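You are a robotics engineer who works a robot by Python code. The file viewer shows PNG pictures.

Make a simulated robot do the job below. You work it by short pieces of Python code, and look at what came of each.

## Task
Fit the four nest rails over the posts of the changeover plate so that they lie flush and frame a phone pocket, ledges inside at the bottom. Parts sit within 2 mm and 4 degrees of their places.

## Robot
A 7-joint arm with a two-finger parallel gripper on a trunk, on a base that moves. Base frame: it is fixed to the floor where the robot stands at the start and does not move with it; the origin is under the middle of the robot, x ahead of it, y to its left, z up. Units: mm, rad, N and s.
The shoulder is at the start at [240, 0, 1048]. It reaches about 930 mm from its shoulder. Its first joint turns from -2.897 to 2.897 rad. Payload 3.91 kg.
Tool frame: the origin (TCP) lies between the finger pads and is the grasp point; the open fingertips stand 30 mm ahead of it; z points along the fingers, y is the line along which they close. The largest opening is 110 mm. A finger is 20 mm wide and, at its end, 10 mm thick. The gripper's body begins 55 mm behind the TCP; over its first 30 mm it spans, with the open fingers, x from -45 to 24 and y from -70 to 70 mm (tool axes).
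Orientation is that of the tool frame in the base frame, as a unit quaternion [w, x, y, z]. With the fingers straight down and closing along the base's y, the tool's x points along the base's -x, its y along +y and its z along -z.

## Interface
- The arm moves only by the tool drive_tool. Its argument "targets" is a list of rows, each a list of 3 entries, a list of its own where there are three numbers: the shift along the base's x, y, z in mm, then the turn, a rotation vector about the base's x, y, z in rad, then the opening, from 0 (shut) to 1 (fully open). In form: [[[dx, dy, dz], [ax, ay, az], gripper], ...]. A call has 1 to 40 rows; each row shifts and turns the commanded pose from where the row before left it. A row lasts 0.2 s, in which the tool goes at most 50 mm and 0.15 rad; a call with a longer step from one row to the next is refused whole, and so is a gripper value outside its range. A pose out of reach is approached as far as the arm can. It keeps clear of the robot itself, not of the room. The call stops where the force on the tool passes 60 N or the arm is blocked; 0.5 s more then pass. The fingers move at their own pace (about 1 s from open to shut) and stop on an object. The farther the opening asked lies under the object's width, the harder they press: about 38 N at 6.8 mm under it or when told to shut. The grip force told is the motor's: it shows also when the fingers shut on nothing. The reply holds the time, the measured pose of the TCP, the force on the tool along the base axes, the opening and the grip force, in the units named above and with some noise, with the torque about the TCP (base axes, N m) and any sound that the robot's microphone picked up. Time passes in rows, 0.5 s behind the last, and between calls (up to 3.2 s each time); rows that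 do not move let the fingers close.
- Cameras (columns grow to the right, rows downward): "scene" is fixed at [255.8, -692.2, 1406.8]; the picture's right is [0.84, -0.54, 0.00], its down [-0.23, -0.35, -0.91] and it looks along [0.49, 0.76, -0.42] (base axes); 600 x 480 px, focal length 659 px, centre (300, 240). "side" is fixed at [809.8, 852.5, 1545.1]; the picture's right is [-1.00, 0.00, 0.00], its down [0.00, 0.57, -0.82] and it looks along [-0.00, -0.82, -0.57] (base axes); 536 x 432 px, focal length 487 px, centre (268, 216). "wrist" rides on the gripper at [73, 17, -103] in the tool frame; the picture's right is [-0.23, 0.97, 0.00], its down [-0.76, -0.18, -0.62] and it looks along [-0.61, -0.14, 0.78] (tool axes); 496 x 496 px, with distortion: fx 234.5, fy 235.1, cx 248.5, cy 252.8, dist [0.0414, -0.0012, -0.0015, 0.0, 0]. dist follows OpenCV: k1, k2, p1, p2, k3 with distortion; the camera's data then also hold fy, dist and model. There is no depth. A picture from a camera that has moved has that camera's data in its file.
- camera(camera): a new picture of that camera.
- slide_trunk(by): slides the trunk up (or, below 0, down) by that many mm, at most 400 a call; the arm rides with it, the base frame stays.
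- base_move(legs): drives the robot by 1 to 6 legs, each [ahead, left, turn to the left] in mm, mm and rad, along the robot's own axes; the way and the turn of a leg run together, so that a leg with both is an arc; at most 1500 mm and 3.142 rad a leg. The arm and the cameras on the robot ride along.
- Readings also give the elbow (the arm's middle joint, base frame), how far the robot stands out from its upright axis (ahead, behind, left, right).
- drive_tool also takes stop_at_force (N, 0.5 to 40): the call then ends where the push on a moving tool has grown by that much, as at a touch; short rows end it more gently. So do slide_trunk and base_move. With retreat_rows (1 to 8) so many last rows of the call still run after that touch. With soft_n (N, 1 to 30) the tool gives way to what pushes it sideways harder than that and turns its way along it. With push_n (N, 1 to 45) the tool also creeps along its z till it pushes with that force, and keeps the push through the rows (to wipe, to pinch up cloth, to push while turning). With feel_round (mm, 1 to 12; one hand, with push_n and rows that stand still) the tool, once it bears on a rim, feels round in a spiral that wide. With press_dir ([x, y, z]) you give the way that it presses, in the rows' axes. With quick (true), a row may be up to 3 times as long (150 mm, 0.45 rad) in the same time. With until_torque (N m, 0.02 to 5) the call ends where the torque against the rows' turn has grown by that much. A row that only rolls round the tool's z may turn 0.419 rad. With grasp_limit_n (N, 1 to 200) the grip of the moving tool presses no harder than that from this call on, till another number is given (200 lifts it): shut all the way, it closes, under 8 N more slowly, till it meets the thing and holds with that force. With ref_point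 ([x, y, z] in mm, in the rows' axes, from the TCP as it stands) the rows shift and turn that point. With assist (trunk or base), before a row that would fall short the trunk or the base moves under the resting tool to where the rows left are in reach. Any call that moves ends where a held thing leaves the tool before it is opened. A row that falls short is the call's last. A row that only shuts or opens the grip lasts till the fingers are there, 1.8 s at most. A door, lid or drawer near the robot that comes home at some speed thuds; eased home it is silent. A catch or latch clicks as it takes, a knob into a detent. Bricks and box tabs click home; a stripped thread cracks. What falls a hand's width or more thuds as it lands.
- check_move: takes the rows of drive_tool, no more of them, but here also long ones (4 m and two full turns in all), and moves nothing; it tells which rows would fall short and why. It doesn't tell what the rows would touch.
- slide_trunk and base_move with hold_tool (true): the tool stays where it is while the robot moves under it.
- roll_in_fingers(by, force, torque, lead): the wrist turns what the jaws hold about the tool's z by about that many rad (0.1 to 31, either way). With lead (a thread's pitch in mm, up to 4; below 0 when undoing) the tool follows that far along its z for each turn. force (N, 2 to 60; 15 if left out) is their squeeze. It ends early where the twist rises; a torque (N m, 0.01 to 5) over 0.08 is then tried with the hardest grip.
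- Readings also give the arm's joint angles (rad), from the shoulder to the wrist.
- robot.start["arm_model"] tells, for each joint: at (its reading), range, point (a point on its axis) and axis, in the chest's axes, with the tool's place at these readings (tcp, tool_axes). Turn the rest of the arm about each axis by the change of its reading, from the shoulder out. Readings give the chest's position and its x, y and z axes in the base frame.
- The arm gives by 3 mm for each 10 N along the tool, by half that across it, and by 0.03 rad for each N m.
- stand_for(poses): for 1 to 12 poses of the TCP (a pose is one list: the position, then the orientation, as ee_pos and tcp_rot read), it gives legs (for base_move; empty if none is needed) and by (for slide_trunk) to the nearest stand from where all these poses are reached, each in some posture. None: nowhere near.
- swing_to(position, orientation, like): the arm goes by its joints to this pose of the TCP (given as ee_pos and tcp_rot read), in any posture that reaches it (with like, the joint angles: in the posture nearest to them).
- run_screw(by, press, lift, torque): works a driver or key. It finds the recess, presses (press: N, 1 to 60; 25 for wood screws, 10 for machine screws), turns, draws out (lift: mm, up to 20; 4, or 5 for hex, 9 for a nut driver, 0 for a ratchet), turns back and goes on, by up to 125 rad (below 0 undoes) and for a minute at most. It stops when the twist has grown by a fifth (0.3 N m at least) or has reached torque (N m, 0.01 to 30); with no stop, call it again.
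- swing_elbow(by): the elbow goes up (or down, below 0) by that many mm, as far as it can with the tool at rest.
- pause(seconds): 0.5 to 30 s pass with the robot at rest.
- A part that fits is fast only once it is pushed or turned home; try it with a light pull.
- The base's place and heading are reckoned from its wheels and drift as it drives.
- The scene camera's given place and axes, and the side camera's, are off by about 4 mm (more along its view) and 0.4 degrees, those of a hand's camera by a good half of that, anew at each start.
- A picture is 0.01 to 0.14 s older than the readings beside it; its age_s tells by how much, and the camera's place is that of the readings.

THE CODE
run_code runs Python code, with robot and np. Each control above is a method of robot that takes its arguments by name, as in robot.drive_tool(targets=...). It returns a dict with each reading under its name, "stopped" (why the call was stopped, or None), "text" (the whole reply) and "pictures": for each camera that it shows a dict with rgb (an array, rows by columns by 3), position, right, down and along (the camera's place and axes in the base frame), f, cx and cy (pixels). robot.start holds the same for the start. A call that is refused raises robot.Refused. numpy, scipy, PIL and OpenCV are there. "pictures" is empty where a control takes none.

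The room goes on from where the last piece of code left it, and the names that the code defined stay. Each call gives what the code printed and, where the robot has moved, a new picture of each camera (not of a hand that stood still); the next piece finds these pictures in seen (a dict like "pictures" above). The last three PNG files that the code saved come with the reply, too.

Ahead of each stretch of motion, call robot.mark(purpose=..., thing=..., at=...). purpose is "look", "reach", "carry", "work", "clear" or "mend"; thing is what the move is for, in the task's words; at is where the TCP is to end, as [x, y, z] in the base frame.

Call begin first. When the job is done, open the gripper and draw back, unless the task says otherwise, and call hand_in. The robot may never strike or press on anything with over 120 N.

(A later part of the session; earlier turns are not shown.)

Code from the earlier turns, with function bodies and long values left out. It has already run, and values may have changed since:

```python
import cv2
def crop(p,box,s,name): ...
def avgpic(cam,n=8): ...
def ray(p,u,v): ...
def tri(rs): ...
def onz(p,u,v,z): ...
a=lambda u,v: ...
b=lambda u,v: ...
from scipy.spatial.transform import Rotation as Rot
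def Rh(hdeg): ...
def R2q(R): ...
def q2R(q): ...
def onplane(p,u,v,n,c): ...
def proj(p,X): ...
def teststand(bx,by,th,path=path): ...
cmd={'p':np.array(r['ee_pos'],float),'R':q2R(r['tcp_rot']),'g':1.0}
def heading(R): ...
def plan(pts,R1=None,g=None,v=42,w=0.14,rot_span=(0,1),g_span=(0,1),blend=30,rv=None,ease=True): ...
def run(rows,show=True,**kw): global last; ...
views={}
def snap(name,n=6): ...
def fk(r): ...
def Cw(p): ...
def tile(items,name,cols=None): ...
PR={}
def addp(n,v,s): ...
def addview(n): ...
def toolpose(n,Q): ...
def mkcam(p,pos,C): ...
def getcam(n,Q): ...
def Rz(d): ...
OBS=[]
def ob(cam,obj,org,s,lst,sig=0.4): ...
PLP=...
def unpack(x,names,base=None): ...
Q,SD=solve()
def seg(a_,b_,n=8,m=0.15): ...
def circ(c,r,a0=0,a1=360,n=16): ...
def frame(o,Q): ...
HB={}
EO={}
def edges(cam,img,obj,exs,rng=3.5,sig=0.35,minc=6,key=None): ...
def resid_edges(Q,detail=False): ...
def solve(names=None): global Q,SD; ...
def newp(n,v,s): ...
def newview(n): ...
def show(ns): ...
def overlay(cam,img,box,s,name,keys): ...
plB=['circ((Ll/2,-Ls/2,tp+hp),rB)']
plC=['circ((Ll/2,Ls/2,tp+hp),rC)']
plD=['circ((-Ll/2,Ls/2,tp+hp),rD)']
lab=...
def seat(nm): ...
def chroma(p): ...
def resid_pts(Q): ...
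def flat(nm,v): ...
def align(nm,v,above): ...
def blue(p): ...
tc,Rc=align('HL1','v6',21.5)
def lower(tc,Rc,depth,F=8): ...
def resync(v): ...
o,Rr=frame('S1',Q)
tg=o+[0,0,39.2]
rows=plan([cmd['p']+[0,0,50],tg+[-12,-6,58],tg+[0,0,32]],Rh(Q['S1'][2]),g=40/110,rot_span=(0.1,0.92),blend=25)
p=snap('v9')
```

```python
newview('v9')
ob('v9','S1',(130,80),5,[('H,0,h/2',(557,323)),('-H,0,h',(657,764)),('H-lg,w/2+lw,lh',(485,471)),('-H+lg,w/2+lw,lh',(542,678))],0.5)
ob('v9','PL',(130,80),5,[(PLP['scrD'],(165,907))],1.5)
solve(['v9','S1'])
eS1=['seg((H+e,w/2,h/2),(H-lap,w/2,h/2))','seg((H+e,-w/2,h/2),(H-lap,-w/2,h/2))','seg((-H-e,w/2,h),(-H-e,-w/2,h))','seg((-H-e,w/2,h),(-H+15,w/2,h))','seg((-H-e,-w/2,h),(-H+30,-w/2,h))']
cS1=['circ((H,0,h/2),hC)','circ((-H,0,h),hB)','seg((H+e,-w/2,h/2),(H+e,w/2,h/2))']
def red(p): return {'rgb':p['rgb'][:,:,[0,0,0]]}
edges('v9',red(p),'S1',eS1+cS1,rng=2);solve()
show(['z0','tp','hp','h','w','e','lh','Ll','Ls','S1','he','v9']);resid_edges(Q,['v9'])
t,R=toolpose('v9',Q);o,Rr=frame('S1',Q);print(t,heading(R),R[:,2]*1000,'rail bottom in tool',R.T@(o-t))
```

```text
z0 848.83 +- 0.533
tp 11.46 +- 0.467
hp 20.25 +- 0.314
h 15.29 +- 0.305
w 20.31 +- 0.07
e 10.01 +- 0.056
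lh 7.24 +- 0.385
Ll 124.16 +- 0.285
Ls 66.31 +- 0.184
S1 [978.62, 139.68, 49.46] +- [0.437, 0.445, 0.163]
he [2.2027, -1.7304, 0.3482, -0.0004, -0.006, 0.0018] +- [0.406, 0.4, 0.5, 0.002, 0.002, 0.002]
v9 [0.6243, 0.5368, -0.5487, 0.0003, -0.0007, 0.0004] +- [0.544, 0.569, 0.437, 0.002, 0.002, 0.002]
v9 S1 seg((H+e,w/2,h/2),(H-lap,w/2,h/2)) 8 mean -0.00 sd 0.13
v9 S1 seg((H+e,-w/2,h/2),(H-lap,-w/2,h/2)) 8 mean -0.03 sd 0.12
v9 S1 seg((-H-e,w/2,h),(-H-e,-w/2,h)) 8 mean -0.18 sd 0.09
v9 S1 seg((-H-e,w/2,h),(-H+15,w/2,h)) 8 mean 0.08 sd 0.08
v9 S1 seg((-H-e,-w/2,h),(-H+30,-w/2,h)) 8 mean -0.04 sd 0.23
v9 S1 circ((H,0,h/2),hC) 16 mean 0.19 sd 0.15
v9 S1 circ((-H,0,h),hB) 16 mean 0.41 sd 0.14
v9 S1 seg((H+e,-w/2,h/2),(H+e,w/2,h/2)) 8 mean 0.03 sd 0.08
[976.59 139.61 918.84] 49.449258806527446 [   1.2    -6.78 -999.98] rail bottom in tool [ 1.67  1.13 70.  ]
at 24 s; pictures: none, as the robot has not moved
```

```python
def grasp(obj,v,xoff=0,flip=False,zo=39.6):
    t,R=toolpose(v,Q);o,Rr=frame(obj,Q);tg=o+Rr@np.array([xoff,0,zo]);tc=cmd['p']+tg-t
    R1=Rh(Q[obj][2]+(180 if flip else 0))@R.T@cmd['R']
    rows=plan([tc+[0,0,15],tc],R1,g=35/110,v=14,blend=10,rot_span=(0,.7))
    rows+=[[[0,0,0],[0,0,0],0.24],[[0,0,0],[0,0,0],0.0]]
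    return run(rows)
grasp('S1','v9');p=snap('v10');tile([(p,(130,80,380,300),5)],'a.png');print(toolpose('v10',{}))
```

```text
t: 25.8
ee_pos: [978.8, 137.6, 887.9]
tcp_rot: [0.001, 0.908, 0.419, 0.003]
force: [-0.2, -0.1, -0.4]
mean force: [0.04, -0.12, 0.31]
ft_torque: [0.02, 0.02, -0.03]
grip_width: 18.9
finger_force: 37.7
joint angles: [-1.199, 1.845, 1.665, 1.847, 1.333, 1.403, -1.48]
elbow: [666.2, 315.1, 1142.2]
joints allow a turn about the tool's z of: [4.363, -1.571]
trunk travel left (down, up): [-564.0, 118.0]
robot x, y, heading: [268.2, 4.8, 0.004]
stands out: [797.0, 340.0, 386.0, 340.0]
chest position: [407.3, 2.3, 1049.0]
chest axes: [[1.0, 0.0028, 0.0], [-0.0028, 1.0, 0.0], [0.0, 0.0, 1.0]]
cmd [980.72 139.95 889.52] 49.7 stopped: None
cam in tool [  73.27   17.23 -103.79] [-0.2259, 0.9742, 0.0001, -0.7615, -0.1766, -0.6237, -0.6076, -0.141, 0.7817]
(array([979.13, 137.49, 888.48]), array([[ 0.65,  0.76,  0.01],
       [ 0.76, -0.65, -0.  ],
       [ 0.  ,  0.  , -1.  ]]))
at 26 s; pictures: scene, wrist, side, a.png
```

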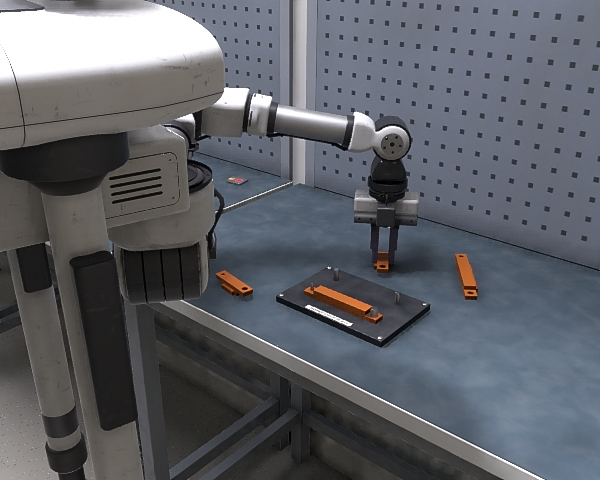

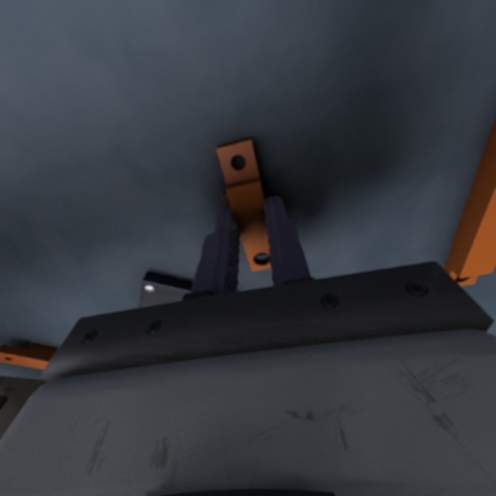

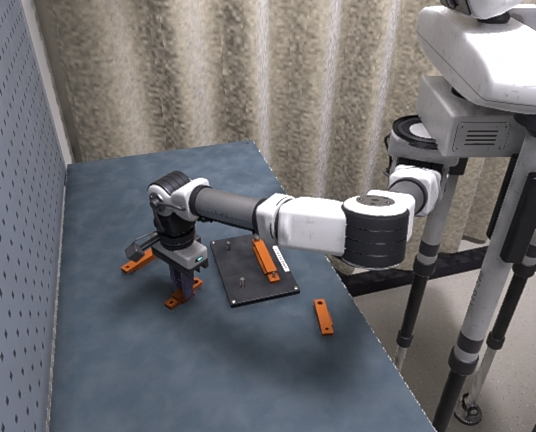

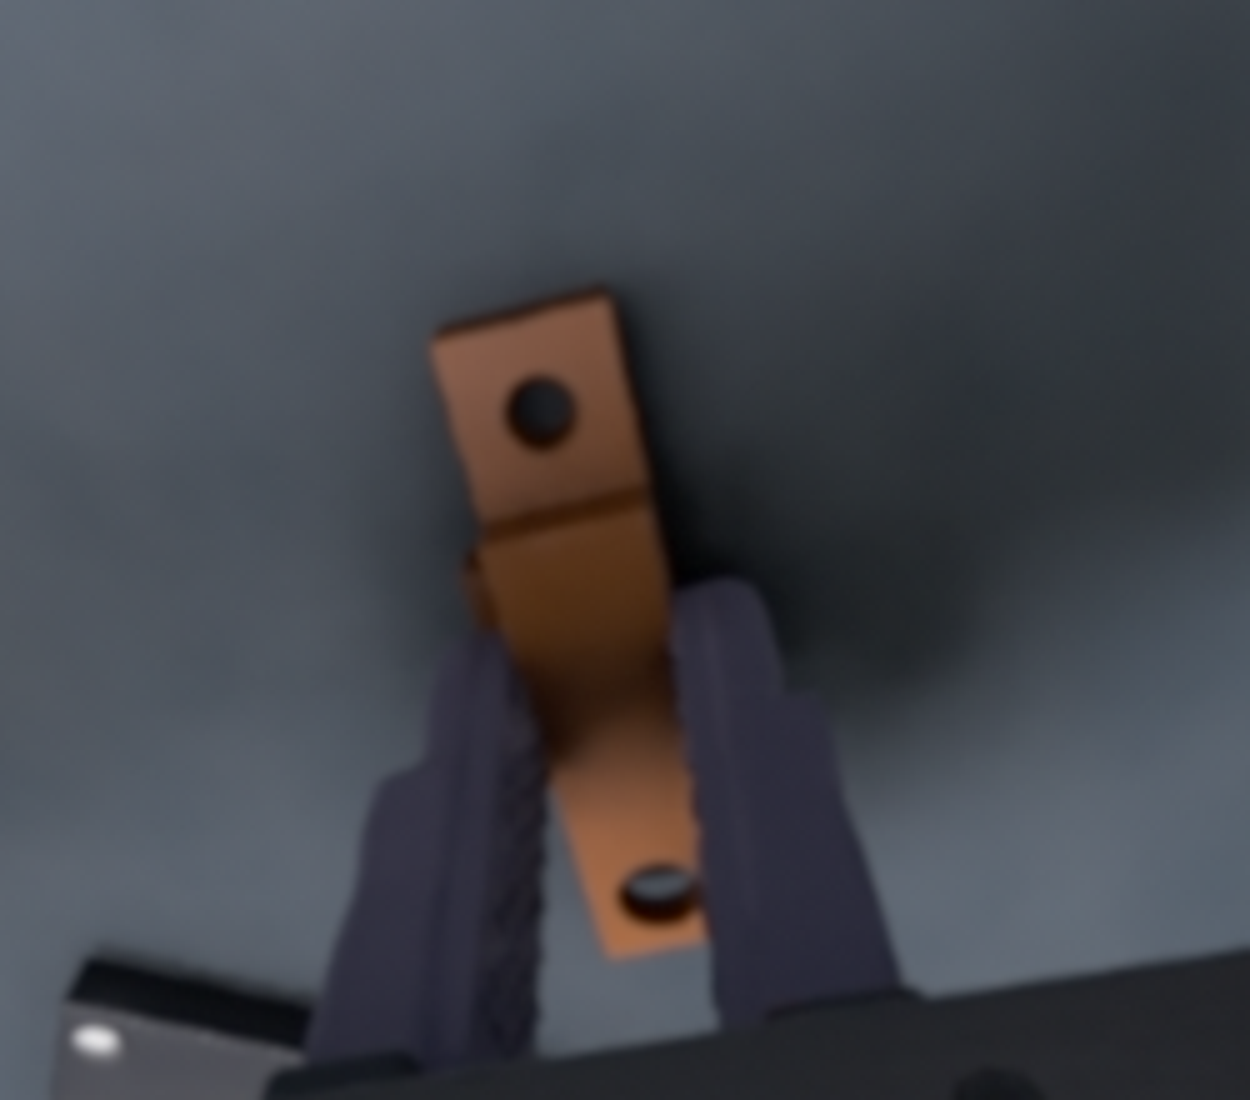

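```python
newview('v10');HB['HS1']=np.diag([1.,-1,-1]);newp('HS1',[1,0.1,39.6,0,0,0],[3,.3,1.5,.01,.012,.004]);flat('HS1','v10')
ob('tool','HS1',(130,80),5,[('H,0,h/2',(541,412))],0.4);ob('v10','PL',(130,80),5,[(PLP['scrD'],(95,1040))],1.5)
solve(['v10','HS1'])
hS1=eS1[:2]+['seg((-H-e,w/2,h),(-H-e,-w/4,h),6)','seg((-H-e,w/2,h),(-H+12,w/2,h))',cS1[0],cS1[2],'circ((-H,0,h),hB,50,220,8)']
for it in range(2): edges('tool',red(p),'HS1',hS1,rng=2);solve(['v10','HS1'])
show(['v10','HS1'])
tc,Rc=align('HS1','v10',25.5)
robot.mark(purpose="carry",thing="short nest rail with one low end",at=[866,-5,900])
rows=plan([cmd['p']+[-2,-2,52],tc+[8,10,14],tc],Rc,v=36,rot_span=(0.1,0.9),blend=25)+[[[0,0,0],[0,0,0],0.0]];print(len(rows))
run(rows);p=snap('v11',10);tile([(p,(20,40,400,320),4)],'a.png');tile([(p['scene'],(330,255,440,345),7),(p['side'],(205,205,295,295),7)],'b.png')
```

```text
v10 [0.731, 0.1395, -0.0647, -0.0004, -0.0001, -0.0001] +- [1.085, 0.798, 0.509, 0.002, 0.002, 0.002]
HS1 [-28.2774, 0.1349, 39.3972, 0.0038, -0.0019, -0.0099] +- [0.314, 0.184, 0.519, 0.01, 0.004, 0.004]
hole -1 off its post (rail axes) [131.3   69.92 -11.42]
hole 1 off its post (rail axes) [120.45 106.28 -11.33]
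turn needed (rail axes, mrad) [   0.4     1.59 -580.21] tool z [   5.64   -0.47 -999.98]
tool [979.86 137.63 888.41] -> [894.09   3.19 925.26] cmd [980.72 139.95 889.52]
9
t: 27.8
ee_pos: [894.1, 7.0, 926.8]
tcp_rot: [0.0, 0.99, 0.143, 0.002]
force: [0.5, -0.1, -0.3]
ft_torque: [0.01, 0.01, 0.0]
grip_width: 18.9
finger_force: 38.0
joint angles: [-1.141, 1.909, 1.504, 2.187, 1.258, 1.428, -1.321]
elbow: [681.7, 296.4, 1168.1]
joints allow a turn about the tool's z of: [4.363, -1.745]
trunk travel left (down, up): [-564.0, 118.0]
robot x, y, heading: [268.2, 4.8, 0.004]
stands out: [726.0, 340.0, 367.0, 340.0]
chest position: [407.3, 2.3, 1049.0]
chest axes: [[1.0, 0.0029, -0.0001], [-0.0029, 1.0, 0.0], [0.0001, 0.0, 1.0]]
cmd [894.95   5.51 926.36] 16.46 stopped: None
cam in tool [  73.42   15.87 -101.9 ] [-0.2248, 0.9744, -0.0023, -0.7615, -0.1771, -0.6235, -0.608, -0.1385, 0.7819]
at 28 s; pictures: scene, wrist, side, a.png, b.png
```

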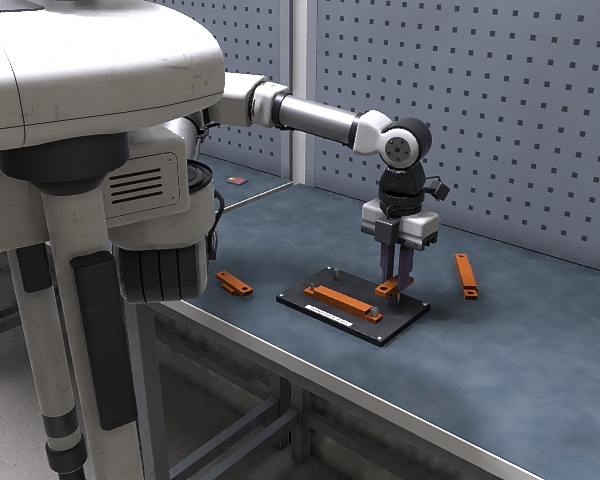

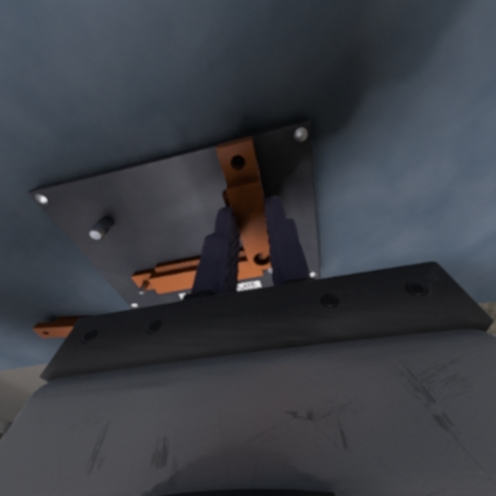

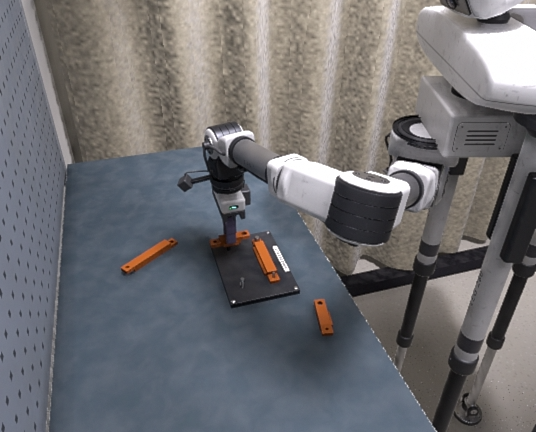

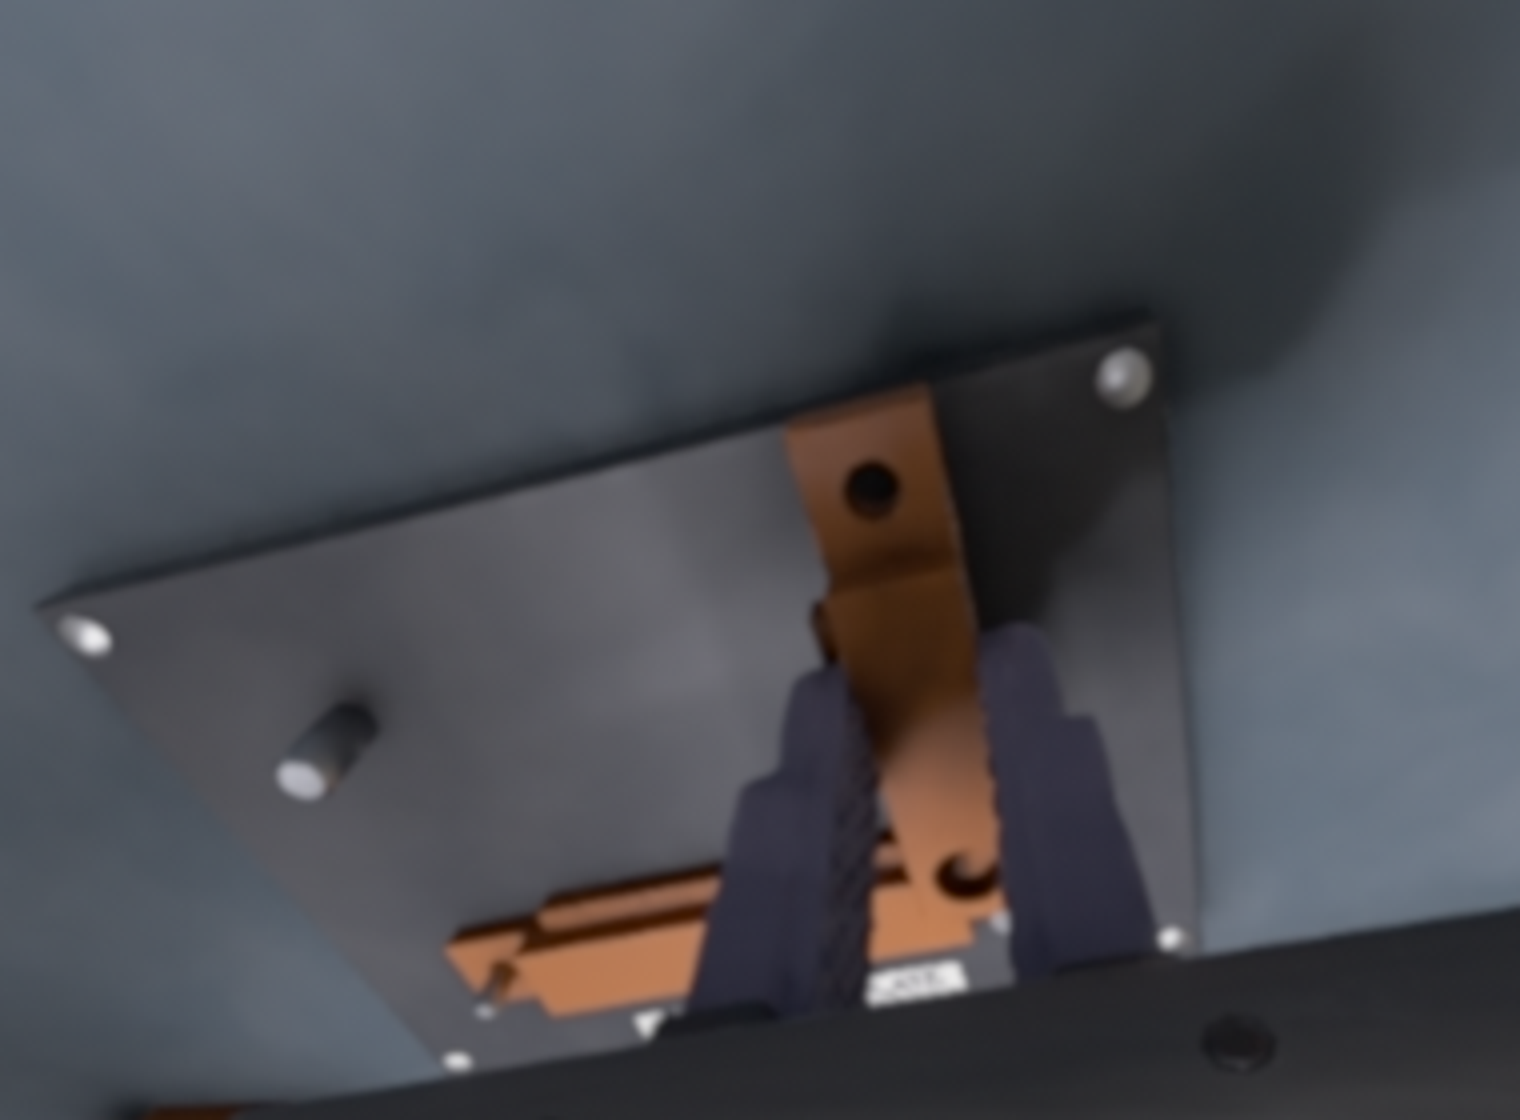

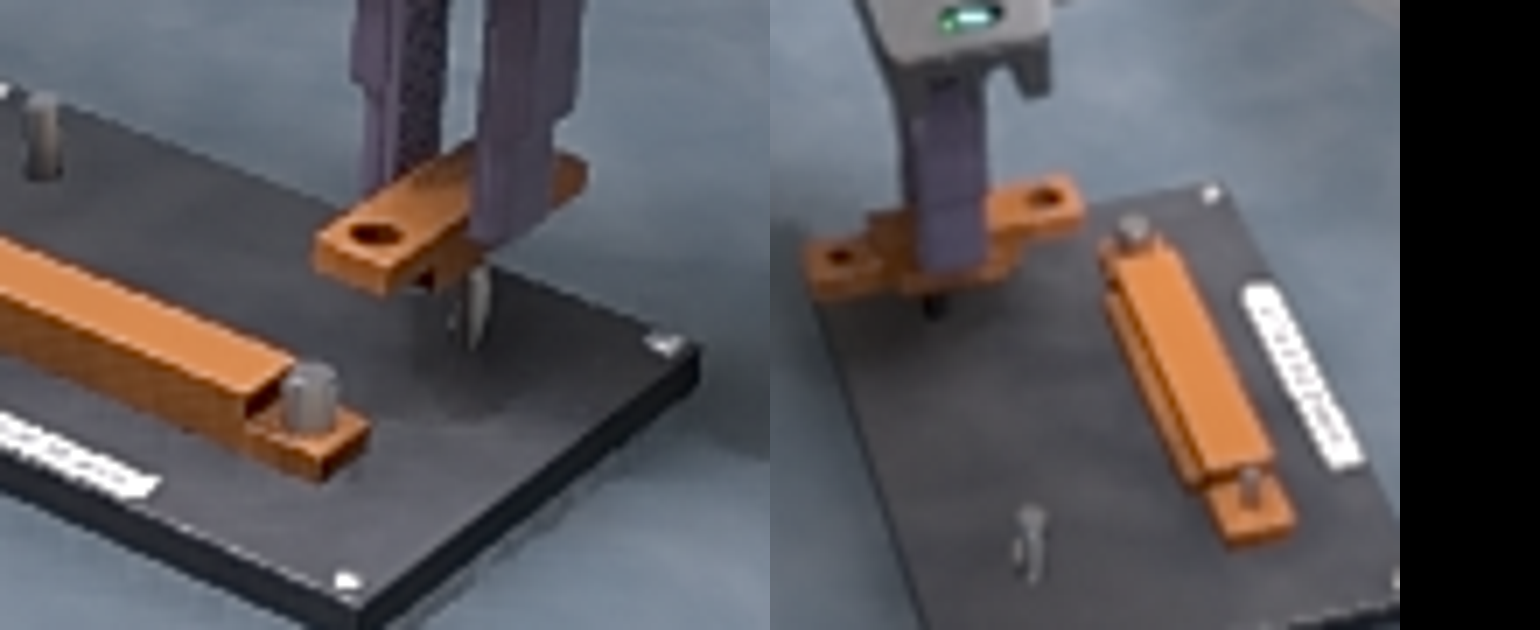

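```python
def ob(cam,obj,org,s,lst,sig=0.4):
    L='Ls' if 'S' in obj[:2] else 'Ll'
    for ex,(u,v) in lst: OBS.append((cam,obj,ex,compile(ex.replace('H','(%s/2)'%L),'','eval'),np.array([org[0]+u/s,org[1]+v/s]),sig))
OBS[:]=[o for o in OBS if o[1]!='HS1'];EO.pop(('tool','HS1'));Q['HS1']=PR['HS1'][0].copy()
ob('tool','HS1',(130,80),5,[('H,0,h/2',(541,412))],0.4)
newview('v11')
ob('v11','PL',(20,40),4,[(PLP['D'],(301,779)),(PLP['A'],(485,1012))],0.5)
ob('v11','PL',(20,40),4,[(PLP['scrD'],(86,635)),(PLP['scrC'],(1124,377)),(PLP['scrA'],(456,1061)),(PLP['scrB'],(1173,938))],0.8)
ob('scene','HS1@v11',(330,255),7,[('-H,0,h',(374,234))]);ob('side','HS1@v11',(205,205),7,[('-H,0,h',(274,197)),('H,0,h/2',(70,257))])
solve(['v10','v11','HS1']);show(['HS1'])
for it in range(2):
    edges('tool',red(views['v10']),'HS1',hS1,rng=2);edges('v11',blue(p),'PL',plD,rng=2);solve(['v10','v11','HS1','rD'] if it==0 else None)
show(['z0','tp','hp','h','Ll','Ls','rD','he','PL','v10','v11','HS1']);resid_edges(Q,['v11','tool'])
print(resid_pts(Q).reshape(-1,2)[-12:].T)
tc,Rc=align('HS1','v11',23);print(tc,heading(Rc),Rc[:,2]*1000)
overlay('tool',p,(190,120,310,290),7,'a.png',[('tool','HS1')])
```

```text
HS1 [0.6033, -0.0736, 39.405, -0.0017, -0.0037, -0.0005] +- [0.272, 0.211, 0.438, 0.01, 0.004, 0.004]
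z0 848.84 +- 0.499
tp 11.53 +- 0.445
hp 20.3 +- 0.308
h 15.31 +- 0.291
Ll 124.18 +- 0.276
Ls 66.37 +- 0.172
rD 3.87 +- 0.148
he [2.1601, -1.4957, 0.1534, -0.0, -0.0051, 0.0024] +- [0.371, 0.359, 0.484, 0.002, 0.002, 0.002]
PL [848.77, 54.22, -73.12] +- [0.414, 0.428, 0.107]
v10 [0.6609, 0.0509, 0.2649, -0.0001, -0.0004, -0.0001] +- [1.048, 0.82, 0.356, 0.002, 0.002, 0.002]
v11 [0.3066, 0.5193, -0.0481, 0.0013, -0.001, 0.0011] +- [0.514, 0.519, 0.374, 0.002, 0.002, 0.002]
HS1 [0.3801, 0.0139, 39.8347, 0.0009, -0.0038, -0.0037] +- [0.29, 0.197, 0.538, 0.009, 0.004, 0.002]
tool HL1 seg((H+e,-w/2,h/2),(H+e,w/2,h/2)) 8 mean -0.03 sd 0.07
tool HL1 seg((H+e,w/2,h/2),(H-lap,w/2,h/2)) 8 mean -0.12 sd 0.17
tool HL1 seg((H+e,-w/2,h/2),(H-lap,-w/2,h/2)) 8 mean 0.40 sd 0.10
tool HL1 circ((-H,0,h/2),hA,100,240,6) 5 mean -0.09 sd 0.11
tool HL1 seg((-H-e,-w/4,h/2),(-H-e,w/2,h/2),4,.2) 4 mean -0.08 sd 0.18
tool HL1 seg((-H-e,w/2,h/2),(-H,w/2,h/2),4,.3) 4 mean -0.11 sd 0.04
tool HL1 circ((H,0,h/2),hB) 16 mean -0.35 sd 0.35
tool HS1 seg((H+e,w/2,h/2),(H-lap,w/2,h/2)) 8 mean 0.09 sd 0.24
tool HS1 seg((H+e,-w/2,h/2),(H-lap,-w/2,h/2)) 8 mean -0.13 sd 0.16
tool HS1 seg((-H-e,w/2,h),(-H-e,-w/4,h),6) 6 mean -0.18 sd 0.08
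tool HS1 seg((-H-e,w/2,h),(-H+12,w/2,h)) 8 mean -0.02 sd 0.09
tool HS1 circ((H,0,h/2),hC) 16 mean 0.13 sd 0.10
tool HS1 seg((H+e,-w/2,h/2),(H+e,w/2,h/2)) 8 mean 0.10 sd 0.13
tool HS1 circ((-H,0,h),hB,50,220,8) 8 mean 0.34 sd 0.22
v11 PL circ((-Ll/2,Ls/2,tp+hp),rD) 16 mean -0.02 sd 0.24
[[ 0.15  0.69  0.32 -3.55 -1.28 -1.48 -0.49  0.77  0.03 -1.03  0.18 -0.12]
 [ 1.1   1.09  0.53 -4.37 -5.1  -2.04 -2.06  0.72  0.95  0.1   0.83 -0.17]]
hole -1 off its post (rail axes) [30.88  4.8  25.22]
hole 1 off its post (rail axes) [30.88  4.78 25.22]
turn needed (rail axes, mrad) [1.02 0.06 0.3 ] tool z [   4.24   -0.73 -999.99]
tool [894.42   8.27 925.42] -> [866.29  -5.34 923.2 ] cmd [894.95   5.51 926.36]
[866.82  -8.1  924.14] 16.476340181682335 [   0.51   10.22 -999.95]
at 28 s; pictures: a.png
```

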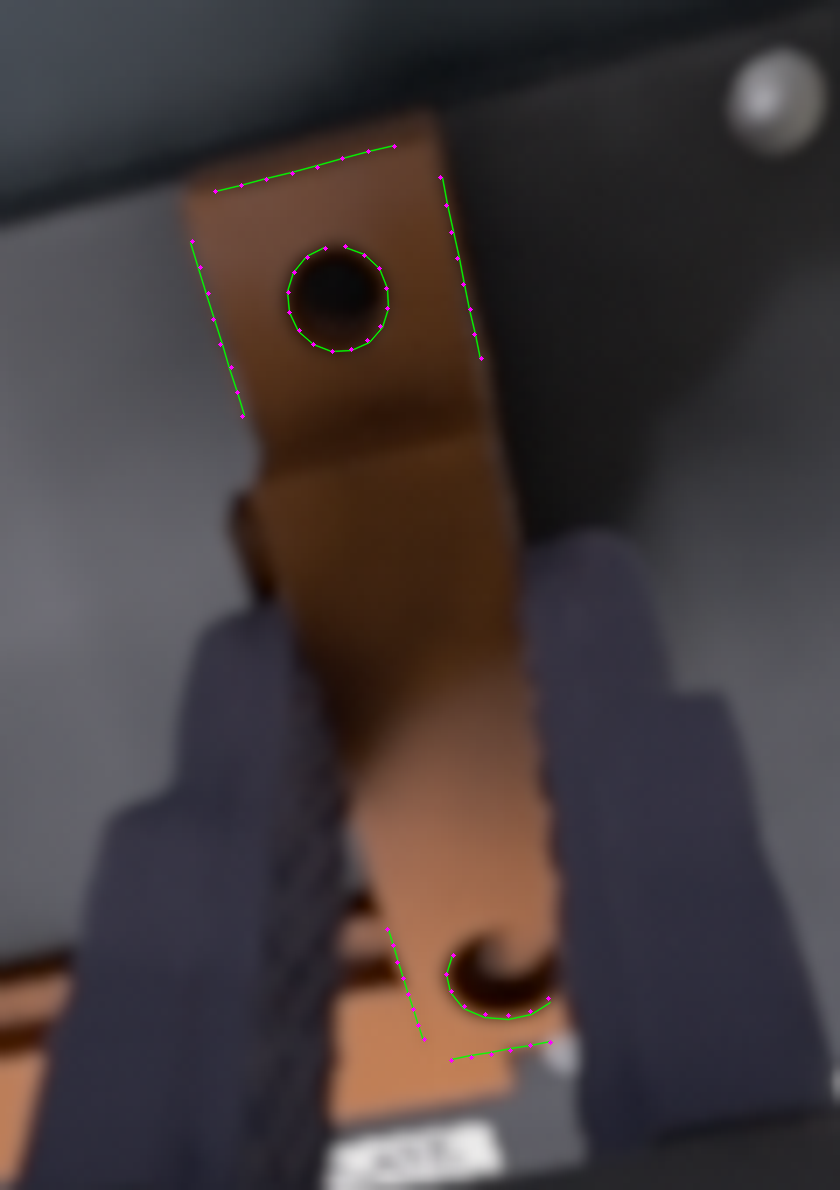

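```python
for k in PLP: PLP[k]=PLP[k].replace('sy','sy+so')
for i,o in enumerate(OBS):
    if 'sy' in o[2] and 'so' not in o[2]:
        ex=o[2].replace('sy','sy+so');OBS[i]=(o[0],o[1],ex,compile(ex,'','eval'),o[4],o[5])
solve()
show(['z0','tp','hp','h','Ll','Ls','sx','sy','so','sh','he','PL','v9','v10','v11','HS1'])
print(resid_pts(Q).reshape(-1,2)[-12:].T)
tc,Rc=align('HS1','v11',23);print(tc,heading(Rc),Rc[:,2]*1000)
p2=avgpic('wrist',6);print(p2['position'],p['position'],np.abs(p2['rgb']-p['rgb']).mean())
print(cv2.phaseCorrelate(p['rgb'][170:260,20:150,2].astype(np.float64),p2['rgb'][170:260,20:150,2].astype(np.float64)))
for v in views:
    if v in Q:
        t,R=toolpose(v,Q);c0,R0_=views[v]['cmd'];print(v,t-c0,(R[:,2]-R0_[:,2])[:2]*1000,round(heading(R)-heading(R0_),2),'fk-cmd',fk(views[v]['last'])[0]-c0)
```

```text
z0 848.85 +- 0.497
tp 11.49 +- 0.44
hp 20.34 +- 0.302
h 15.35 +- 0.29
Ll 124.15 +- 0.274
Ls 66.3 +- 0.168
sx 97.65 +- 0.279
sy 64.9 +- 0.22
so -4.12 +- 0.22
sh 0.13 +- 0.369
he [2.2641, -1.7379, 0.1898, -0.0012, -0.0058, 0.0023] +- [0.365, 0.355, 0.478, 0.002, 0.002, 0.002]
PL [848.97, 54.37, -73.13] +- [0.421, 0.428, 0.106]
v9 [0.4685, 0.4029, -0.5814, 0.0004, -0.0004, 0.0006] +- [0.482, 0.513, 0.401, 0.002, 0.002, 0.002]
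v10 [0.1166, -0.0006, 0.2553, 0.0001, -0.0002, -0.0] +- [0.897, 0.796, 0.349, 0.002, 0.002, 0.002]
v11 [-0.0014, 0.5925, 0.1075, -0.0008, 0.0003, -0.0003] +- [0.486, 0.507, 0.356, 0.002, 0.002, 0.002]
HS1 [0.4252, -0.0504, 39.7968, 0.0006, -0.0043, -0.004] +- [0.287, 0.199, 0.531, 0.009, 0.004, 0.002]
[[ 0.17 -0.07  0.09  0.43 -0.37  1.03  0.16  0.14  0.48 -0.5   0.22  0.03]
 [ 1.12  0.43 -0.22  0.52  0.68  0.49  0.43  0.39  0.67 -0.07  0.77 -0.19]]
hole -1 off its post (rail axes) [30.37  4.9  25.52]
hole 1 off its post (rail axes) [30.37  4.81 25.37]
turn needed (rail axes, mrad) [ 2.92 -2.3   1.3 ] tool z [   2.93   -2.81 -999.99]
tool [894.12   8.35 925.58] -> [866.42  -5.26 923.13] cmd [894.95   5.51 926.36]
[867.26  -8.09 923.92] 16.53274310306197 [   2.29   12.44 -999.92]
[ 968.6   12.5 1029. ] [ 968.6   12.5 1029. ] 0.9972424
((0.4899945343632055, -0.018764748400919018), 0.9740270569537933)
v1 [-1.54  0.07 -0.51] [-0.2  1.4] -0.07 fk-cmd [-1.7  -1.83 -0.92]
v2 [ 0.27  0.33 -0.44] [1.56 5.24] 0.14 fk-cmd [ 0.44 -1.13 -1.58]
v3 [-1.67  0.66 -0.82] [0.2  0.24] -0.06 fk-cmd [-1.54 -1.02 -2.04]
v4 [-1.65  0.56  0.84] [1.81 1.04] -0.06 fk-cmd [-1.63 -0.48 -0.4 ]
v5 [-0.03  1.91  0.55] [-1.55 -2.47] -0.03 fk-cmd [-1.41  0.53  1.06]
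v6 [-0.67  1.15  0.59] [-1.18 -0.01] 0.11 fk-cmd [-1.87  0.14  0.59]
v8 [-0.76  0.74  5.9 ] [6.48 1.38] 0.11 fk-cmd [-1.73 -0.98  6.07]
v9 [-2.26 -0.41 -1.11] [ 0.95 -6.64] -0.23 fk-cmd [-3.44 -1.59 -1.12]
v10 [-1.48 -2.46 -0.79] [ 6.86 -6.79] -0.08 fk-cmd [-2.46 -3.06 -0.86]
v11 [-0.84  2.83 -0.79] [  1.81 -11.19] 0.11 fk-cmd [-2.21  0.89 -0.44]
at 28 s; pictures: none, as the robot has not moved
```

```python
rows=plan([tc+[0,0,.3]],Rc,v=16)+[[[0,0,0],[0,0,0],0.0]];print(len(rows))
run(rows);p=snap('v12',10);tile([(p,(20,40,400,320),4)],'a.png');tile([(p['scene'],(330,255,440,345),7),(p['side'],(205,205,295,295),7)],'b.png')
```

```text
5
t: 29.0
ee_pos: [867.2, -6.9, 924.8]
tcp_rot: [-0.003, 0.99, 0.144, -0.001]
force: [-0.1, 0.0, -0.4]
ft_torque: [0.02, 0.0, -0.01]
grip_width: 18.9
finger_force: 37.6
joint angles: [-1.143, 1.913, 1.484, 2.267, 1.253, 1.422, -1.401]
elbow: [680.2, 295.9, 1170.5]
joints allow a turn about the tool's z of: [4.363, -1.571]
trunk travel left (down, up): [-564.0, 118.0]
robot x, y, heading: [268.2, 4.8, 0.004]
stands out: [700.0, 340.0, 364.0, 340.0]
chest position: [407.3, 2.2, 1049.2]
chest axes: [[1.0, 0.0028, 0.0], [-0.0028, 1.0, 0.0001], [0.0, -0.0001, 1.0]]
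cmd [867.26  -8.09 924.22] 16.53 stopped: None
cam in tool [  72.92   17.94 -102.69] [-0.227, 0.9739, -0.0022, -0.7616, -0.1789, -0.6229, -0.607, -0.1397, 0.7824]
at 29 s; pictures: scene, wrist, side, a.png, b.png
```

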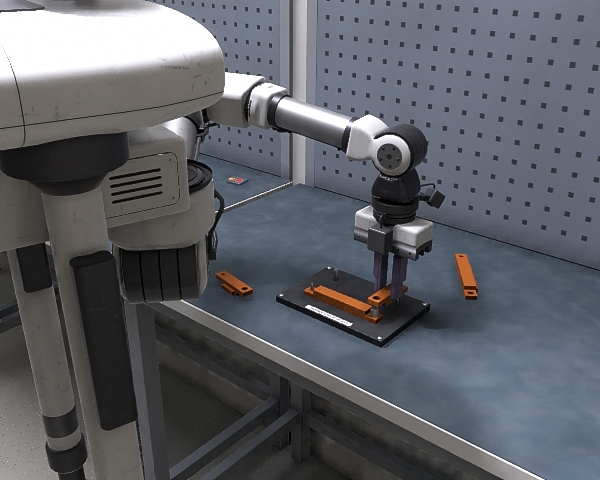

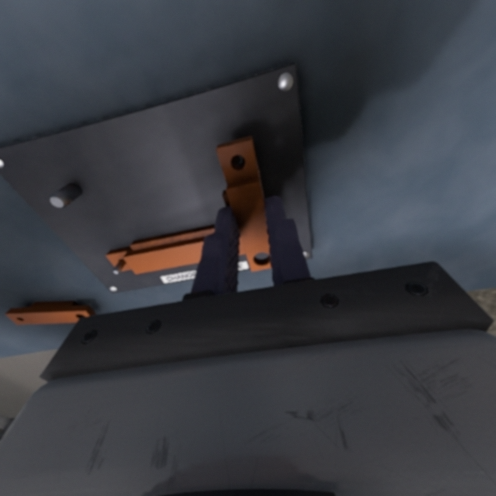

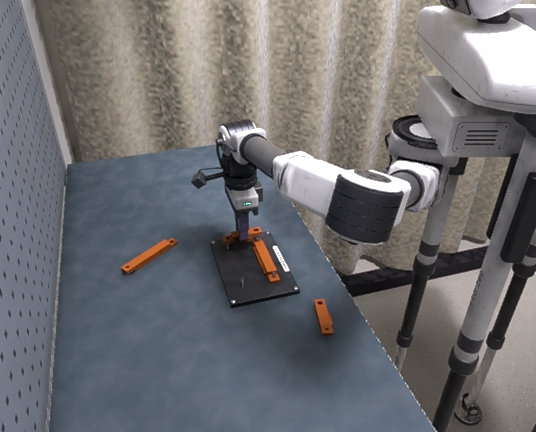

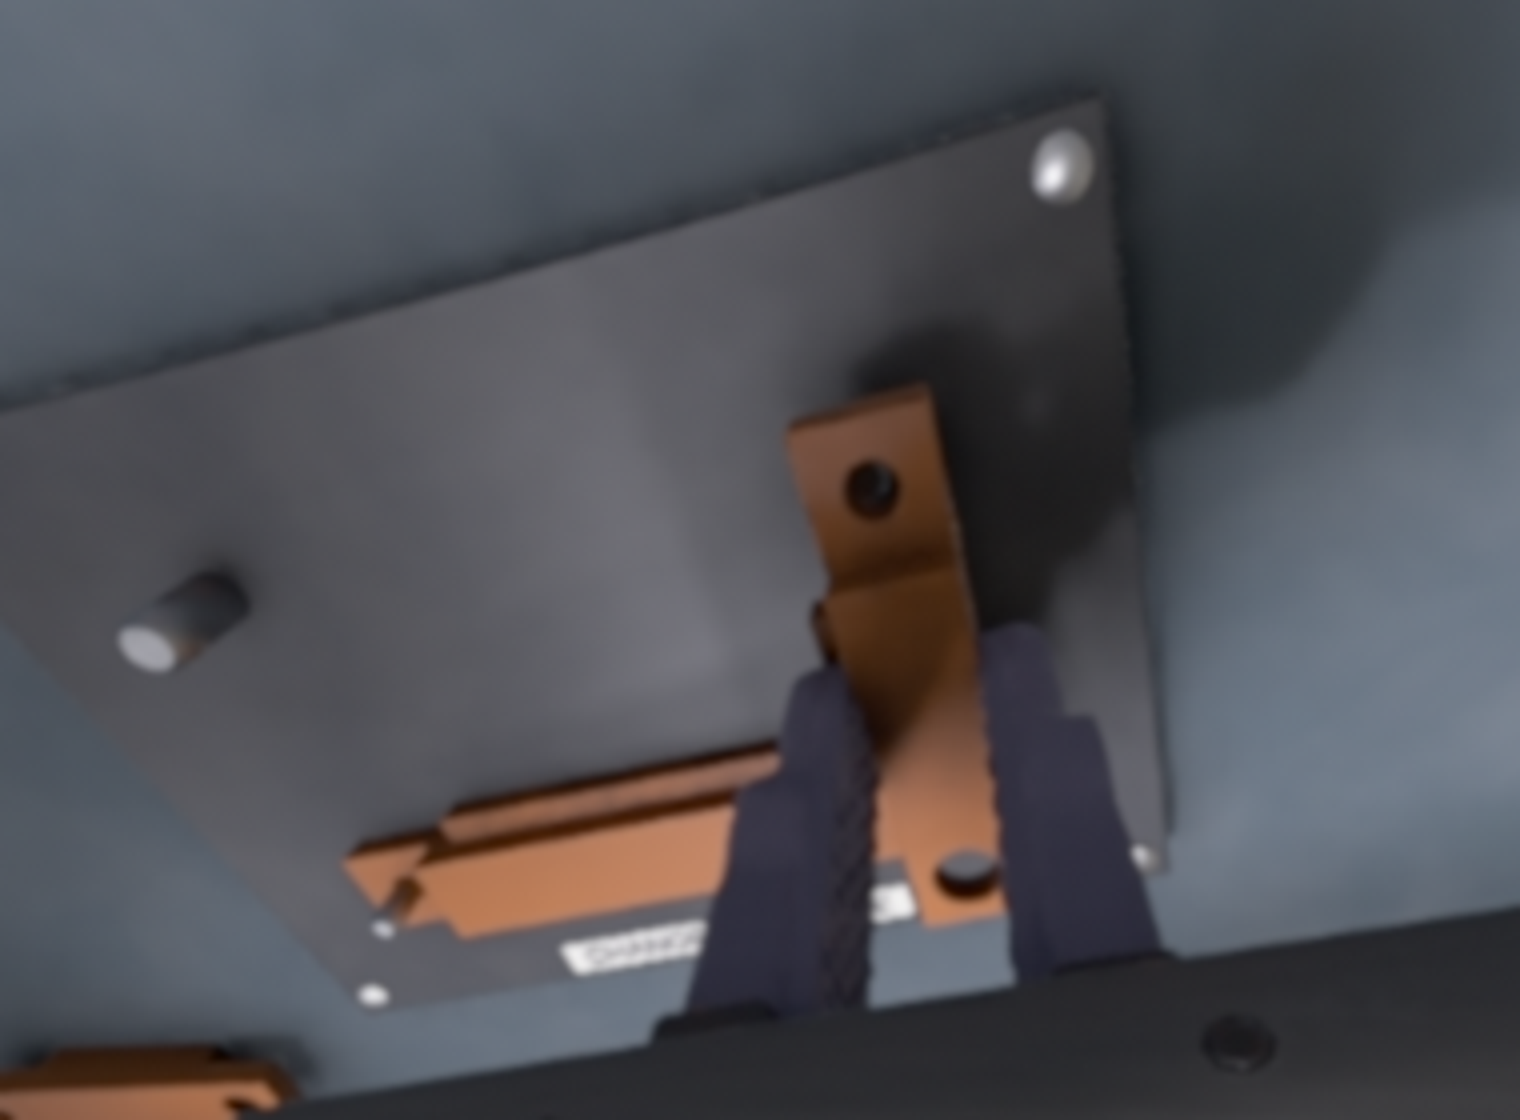

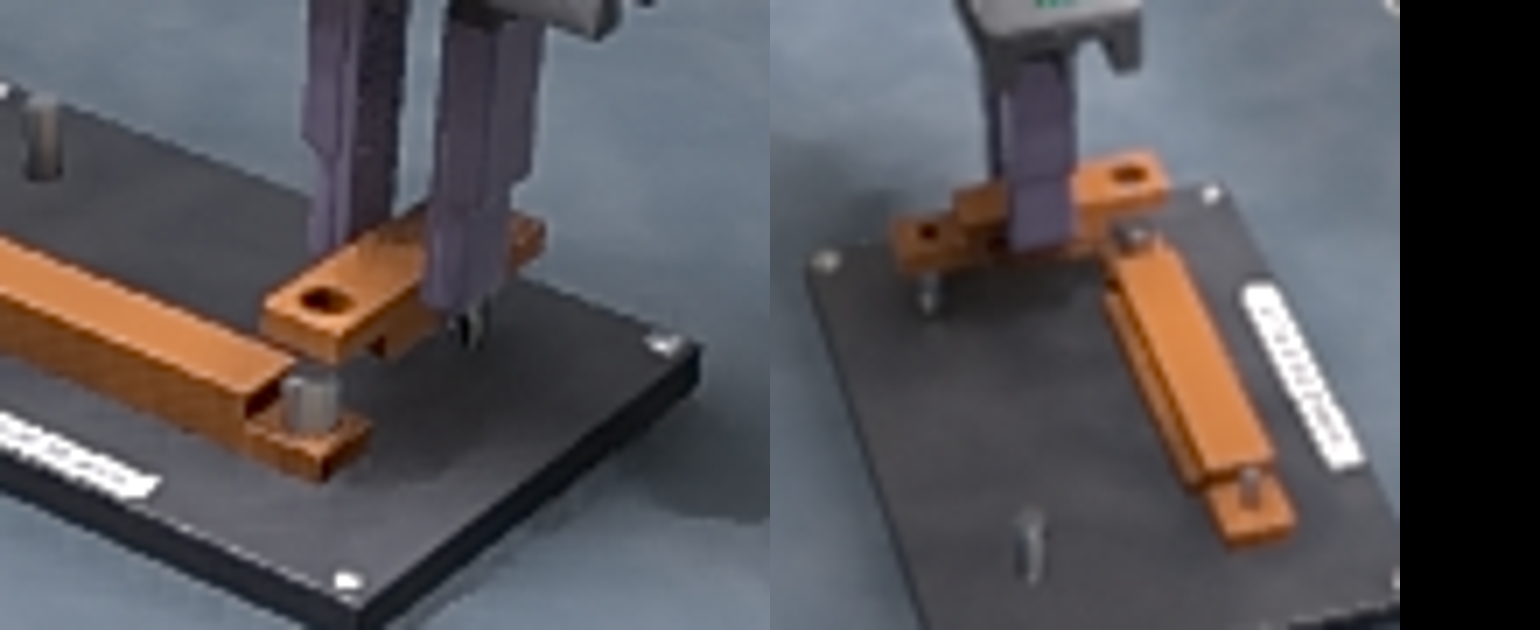

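```python
newview('v12')
ob('v12','PL',(20,40),4,[(PLP['D'],(147,649)),(PLP['A'],(383,929)),('-bx,by0,tp',(557,943)),('-bx,by1,tp',(576,979))],0.5)
ob('v12','PL',(20,40),4,[(PLP['scrC'],(1063,166)),(PLP['scrA'],(373,995))],0.6)
ob('v5','PL',(0,0),1,[(PLP['scrC'],(123.0,17.0))],1.0);ob('v6','PL',(0,0),1,[(PLP['scrC'],(28,47))],1.0)
ob('scene','HS1@v12',(330,255),7,[('-H,0,h',(324,299))]);ob('side','HS1@v12',(205,205),7,[('-H,0,h',(358,174)),('H,0,h/2',(159,232))])
solve(['v12']);newp('rs',5,2)
for v in('v5','v6','v11','v12'): edges(v,blue(views[v]),'PL',['circ((sx,sy+so,tp+sh),rs)'],rng=2.5,sig=0.6,key=(v,'scr'))
edges('v12',blue(p),'PL',plD+['seg((-bx,by0,tp),(-12,by0,tp),4)','seg((-bx,by1,tp),(-15,by1,tp),4)'],rng=2);solve()
show(['z0','tp','hp','h','Ll','Ls','rs','he','PL','v12','HS1']);resid_edges(Q,['v12'])
print(resid_pts(Q).reshape(-1,2)[-13:].T)
tc,Rc=align('HS1','v12',21.5);print(tc,heading(Rc),Rc[:,2]*1000)
```

```text
z0 848.91 +- 0.493
tp 11.58 +- 0.411
hp 20.34 +- 0.262
h 15.38 +- 0.289
Ll 124.2 +- 0.267
Ls 66.23 +- 0.159
rs 4.05 +- 0.115
he [2.4906, -1.7367, 0.2091, -0.0011, -0.0069, 0.0024] +- [0.332, 0.335, 0.46, 0.002, 0.002, 0.002]
PL [848.85, 54.22, -73.14] +- [0.399, 0.412, 0.102]
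v12 [0.6493, 1.1908, -0.2086, -0.0005, 0.0, -0.0002] +- [0.454, 0.481, 0.323, 0.002, 0.002, 0.001]
HS1 [0.5357, -0.0515, 39.7158, 0.0007, -0.0052, -0.0039] +- [0.274, 0.198, 0.511, 0.009, 0.004, 0.002]
v12 PL circ((sx,sy+so,tp+sh),rs) 8 mean -0.04 sd 0.20
v12 PL circ((-Ll/2,Ls/2,tp+hp),rD) 16 mean -0.00 sd 0.21
v12 PL seg((-bx,by0,tp),(-12,by0,tp),4) 4 mean 0.35 sd 0.09
v12 PL seg((-bx,by1,tp),(-15,by1,tp),4) 4 mean -0.26 sd 0.07
[[-0.11  0.29  1.15  0.53 -0.31  0.31 -0.03  0.21  0.46  0.55 -0.84  0.24  0.16]
 [-0.18 -0.24  2.19 -2.64  0.73  0.46  0.31  0.52  0.26 -0.02 -0.1   0.76 -0.31]]
hole -1 off its post (rail axes) [ 1.14 -1.75 24.01]
hole 1 off its post (rail axes) [ 1.13 -1.84 23.54]
turn needed (rail axes, mrad) [-4.1  -7.1   1.38] tool z [  -2.82    2.74 -999.99]
tool [868.05  -6.9  923.99] -> [866.16  -5.47 921.7 ] cmd [867.26  -8.09 924.22]
[865.37  -6.66 921.94] 16.613352930592004 [  10.07   11.22 -999.89]
at 29 s; pictures: none, as the robot has not moved
```

```python
rv=Rot.from_matrix(Rc@cmd['R'].T).as_rotvec()*[.5,.5,1];d=tc-cmd['p']
run([[[float(d[0]),float(d[1]),float(d[2]*.5)],list(map(float,rv)),0.0],[[0,0,float(d[2]*.5)],[0,0,0],0.0]])
p=snap('v13',10);newview('v13')
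fS1=plD+['circ((sx,sy+so,tp+sh),rs)','seg((-bx,by0,tp),(-12,by0,tp),4)','seg((-bx,by1,tp),(-15,by1,tp),4)','seg((-bx,by0,tp),(-bx,by1,tp),4,.25)']
for it in range(3): edges('v13',blue(p),'PL',fS1,rng=2.5);solve(['v13'])
resid_edges(Q,['v13']);show(['v13'])
tc,Rc=align('HS1','v13',20.5);print(tc,heading(Rc),Rc[:,2]*1000)
```

```text
t: 29.7
ee_pos: [864.6, -6.5, 922.1]
tcp_rot: [-0.003, 0.99, 0.144, 0.006]
force: [-0.3, 0.4, -0.5]
ft_torque: [0.0, 0.01, 0.01]
grip_width: 18.9
finger_force: 37.6
joint angles: [-1.155, 1.913, 1.485, 2.288, 1.269, 1.412, -1.41]
elbow: [675.2, 297.4, 1171.5]
joints allow a turn about the tool's z of: [4.363, -1.571]
trunk travel left (down, up): [-564.0, 118.0]
robot x, y, heading: [268.2, 4.8, 0.004]
stands out: [695.0, 340.0, 366.0, 340.0]
chest position: [407.3, 2.3, 1049.2]
chest axes: [[1.0, 0.0028, 0.0], [-0.0028, 1.0, 0.0], [0.0, 0.0, 1.0]]
cmd [865.37  -6.66 921.94] 16.61 stopped: None
cam in tool [  72.93   17.3  -102.95] [-0.2284, 0.9735, -0.0007, -0.7614, -0.1792, -0.623, -0.6067, -0.1417, 0.7822]
v13 PL circ((-Ll/2,Ls/2,tp+hp),rD) 16 mean 0.04 sd 0.21
v13 PL circ((sx,sy+so,tp+sh),rs) 13 mean 0.13 sd 0.28
v13 PL seg((-bx,by0,tp),(-12,by0,tp),4) 4 mean 0.39 sd 0.07
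v13 PL seg((-bx,by1,tp),(-15,by1,tp),4) 4 mean -0.18 sd 0.08
v13 PL seg((-bx,by0,tp),(-bx,by1,tp),4,.25) 4 mean -0.09 sd 0.00
v13 [-0.006, 1.088, -0.545, -0.0007, 0.0007, 0.0006] +- [0.16, 0.176, 0.232, 0.002, 0.002, 0.001]
hole -1 off its post (rail axes) [-1.36  0.37 20.82]
hole 1 off its post (rail axes) [-1.36  0.24 21.23]
turn needed (rail axes, mrad) [-3.45  6.24  2.07] tool z [  10.14    5.96 -999.93]
tool [864.59  -5.73 921.23] -> [866.16  -5.47 920.7 ] cmd [865.37  -6.66 921.94]
[866.95  -6.4  921.42] 16.731847991302143 [   0.98    7.39 -999.97]
at 30 s; pictures: scene, wrist, side
```

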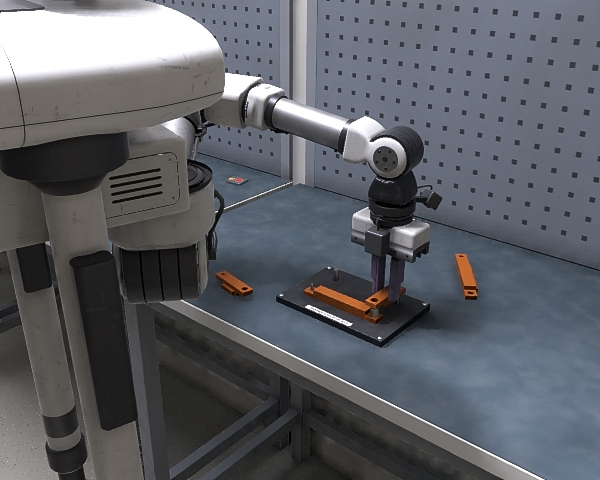

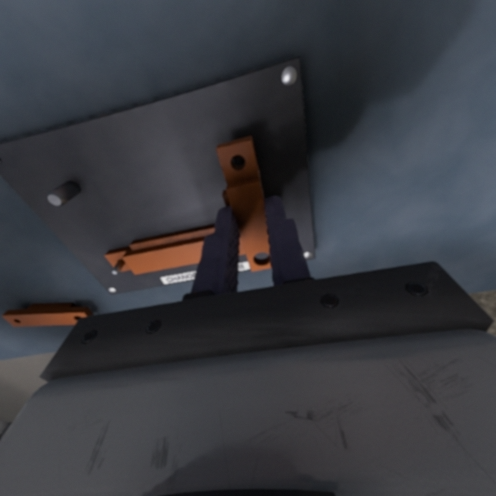

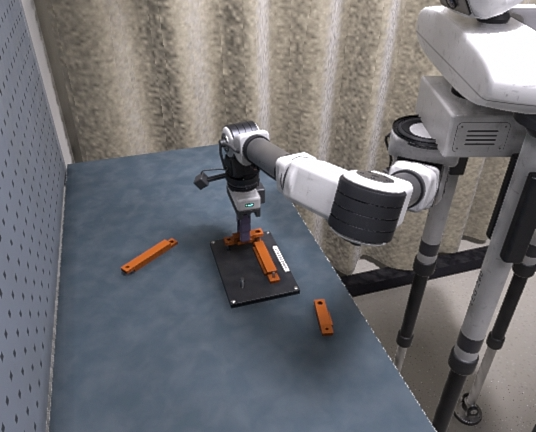

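```python
def lower(dxy,rv,height,F=8,slow=((21.5,18.5),)):
    rows=[[[dxy[0],dxy[1],-0.4],list(rv),0.0]];z=height-0.4
    while z>-5:
        st=4.0
        if z<4.5: st=1.3
        for hi,lo in slow:
            if lo<z<hi+2.5: st=1.3
        rows.append([[0,0,-st],[0,0,0],0.0]);z-=st
    print(len(rows),'rows')
    return run([[list(map(float,a_)),list(map(float,b_)),g] for a_,b_,g in rows],stop_at_force=F)
rv=Rot.from_matrix(Rc@cmd['R'].T).as_rotvec()*[.4,.4,.8];d=tc-cmd['p']
lower(d[:2]*0.6,rv,21.0,slow=((21.5,18.5),(12,11)))
p=snap('v14');tile([(p,(20,40,400,320),4)],'a.png');tile([(p['scene'],(330,255,440,345),7),(p['side'],(205,205,295,295),7)],'b.png');print(toolpose('v14',{})[0])
```

```text
15 rows
t: 33.0
ee_pos: [866.1, -7.4, 901.0]
tcp_rot: [-0.003, 0.99, 0.144, 0.003]
force: [1.4, 0.0, 1.0]
ft_torque: [0.01, -0.04, 0.0]
grip_width: 18.9
finger_force: 38.0
joint angles: [-1.14, 1.894, 1.541, 2.292, 1.312, 1.386, -1.421]
elbow: [682.3, 297.7, 1167.1]
joints allow a turn about the tool's z of: [4.363, -1.571]
trunk travel left (down, up): [-565.0, 118.0]
robot x, y, heading: [268.1, 4.8, 0.004]
stands out: [698.0, 340.0, 366.0, 340.0]
chest position: [407.2, 2.3, 1049.1]
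chest axes: [[1.0, 0.0027, 0.0], [-0.0027, 1.0, 0.0], [0.0, 0.0, 1.0]]
stopped in row 14: the force on the tool changed by as much as was asked; the commanded pose now lies on the row's line, as far along as the tool got
cmd [866.32  -6.51 895.24] 16.71 stopped: stopped in row 14: the force on the tool changed by as much as was asked; the commanded pose now lies on the row's line, as far along as the tool got
cam in tool [  73.03   15.86 -102.69] [-0.2236, 0.9746, 0.0008, -0.7608, -0.1741, -0.6253, -0.6093, -0.1406, 0.7803]
[865.49  -6.53 900.63]
at 33 s; pictures: scene, wrist, side, a.png, b.png
```

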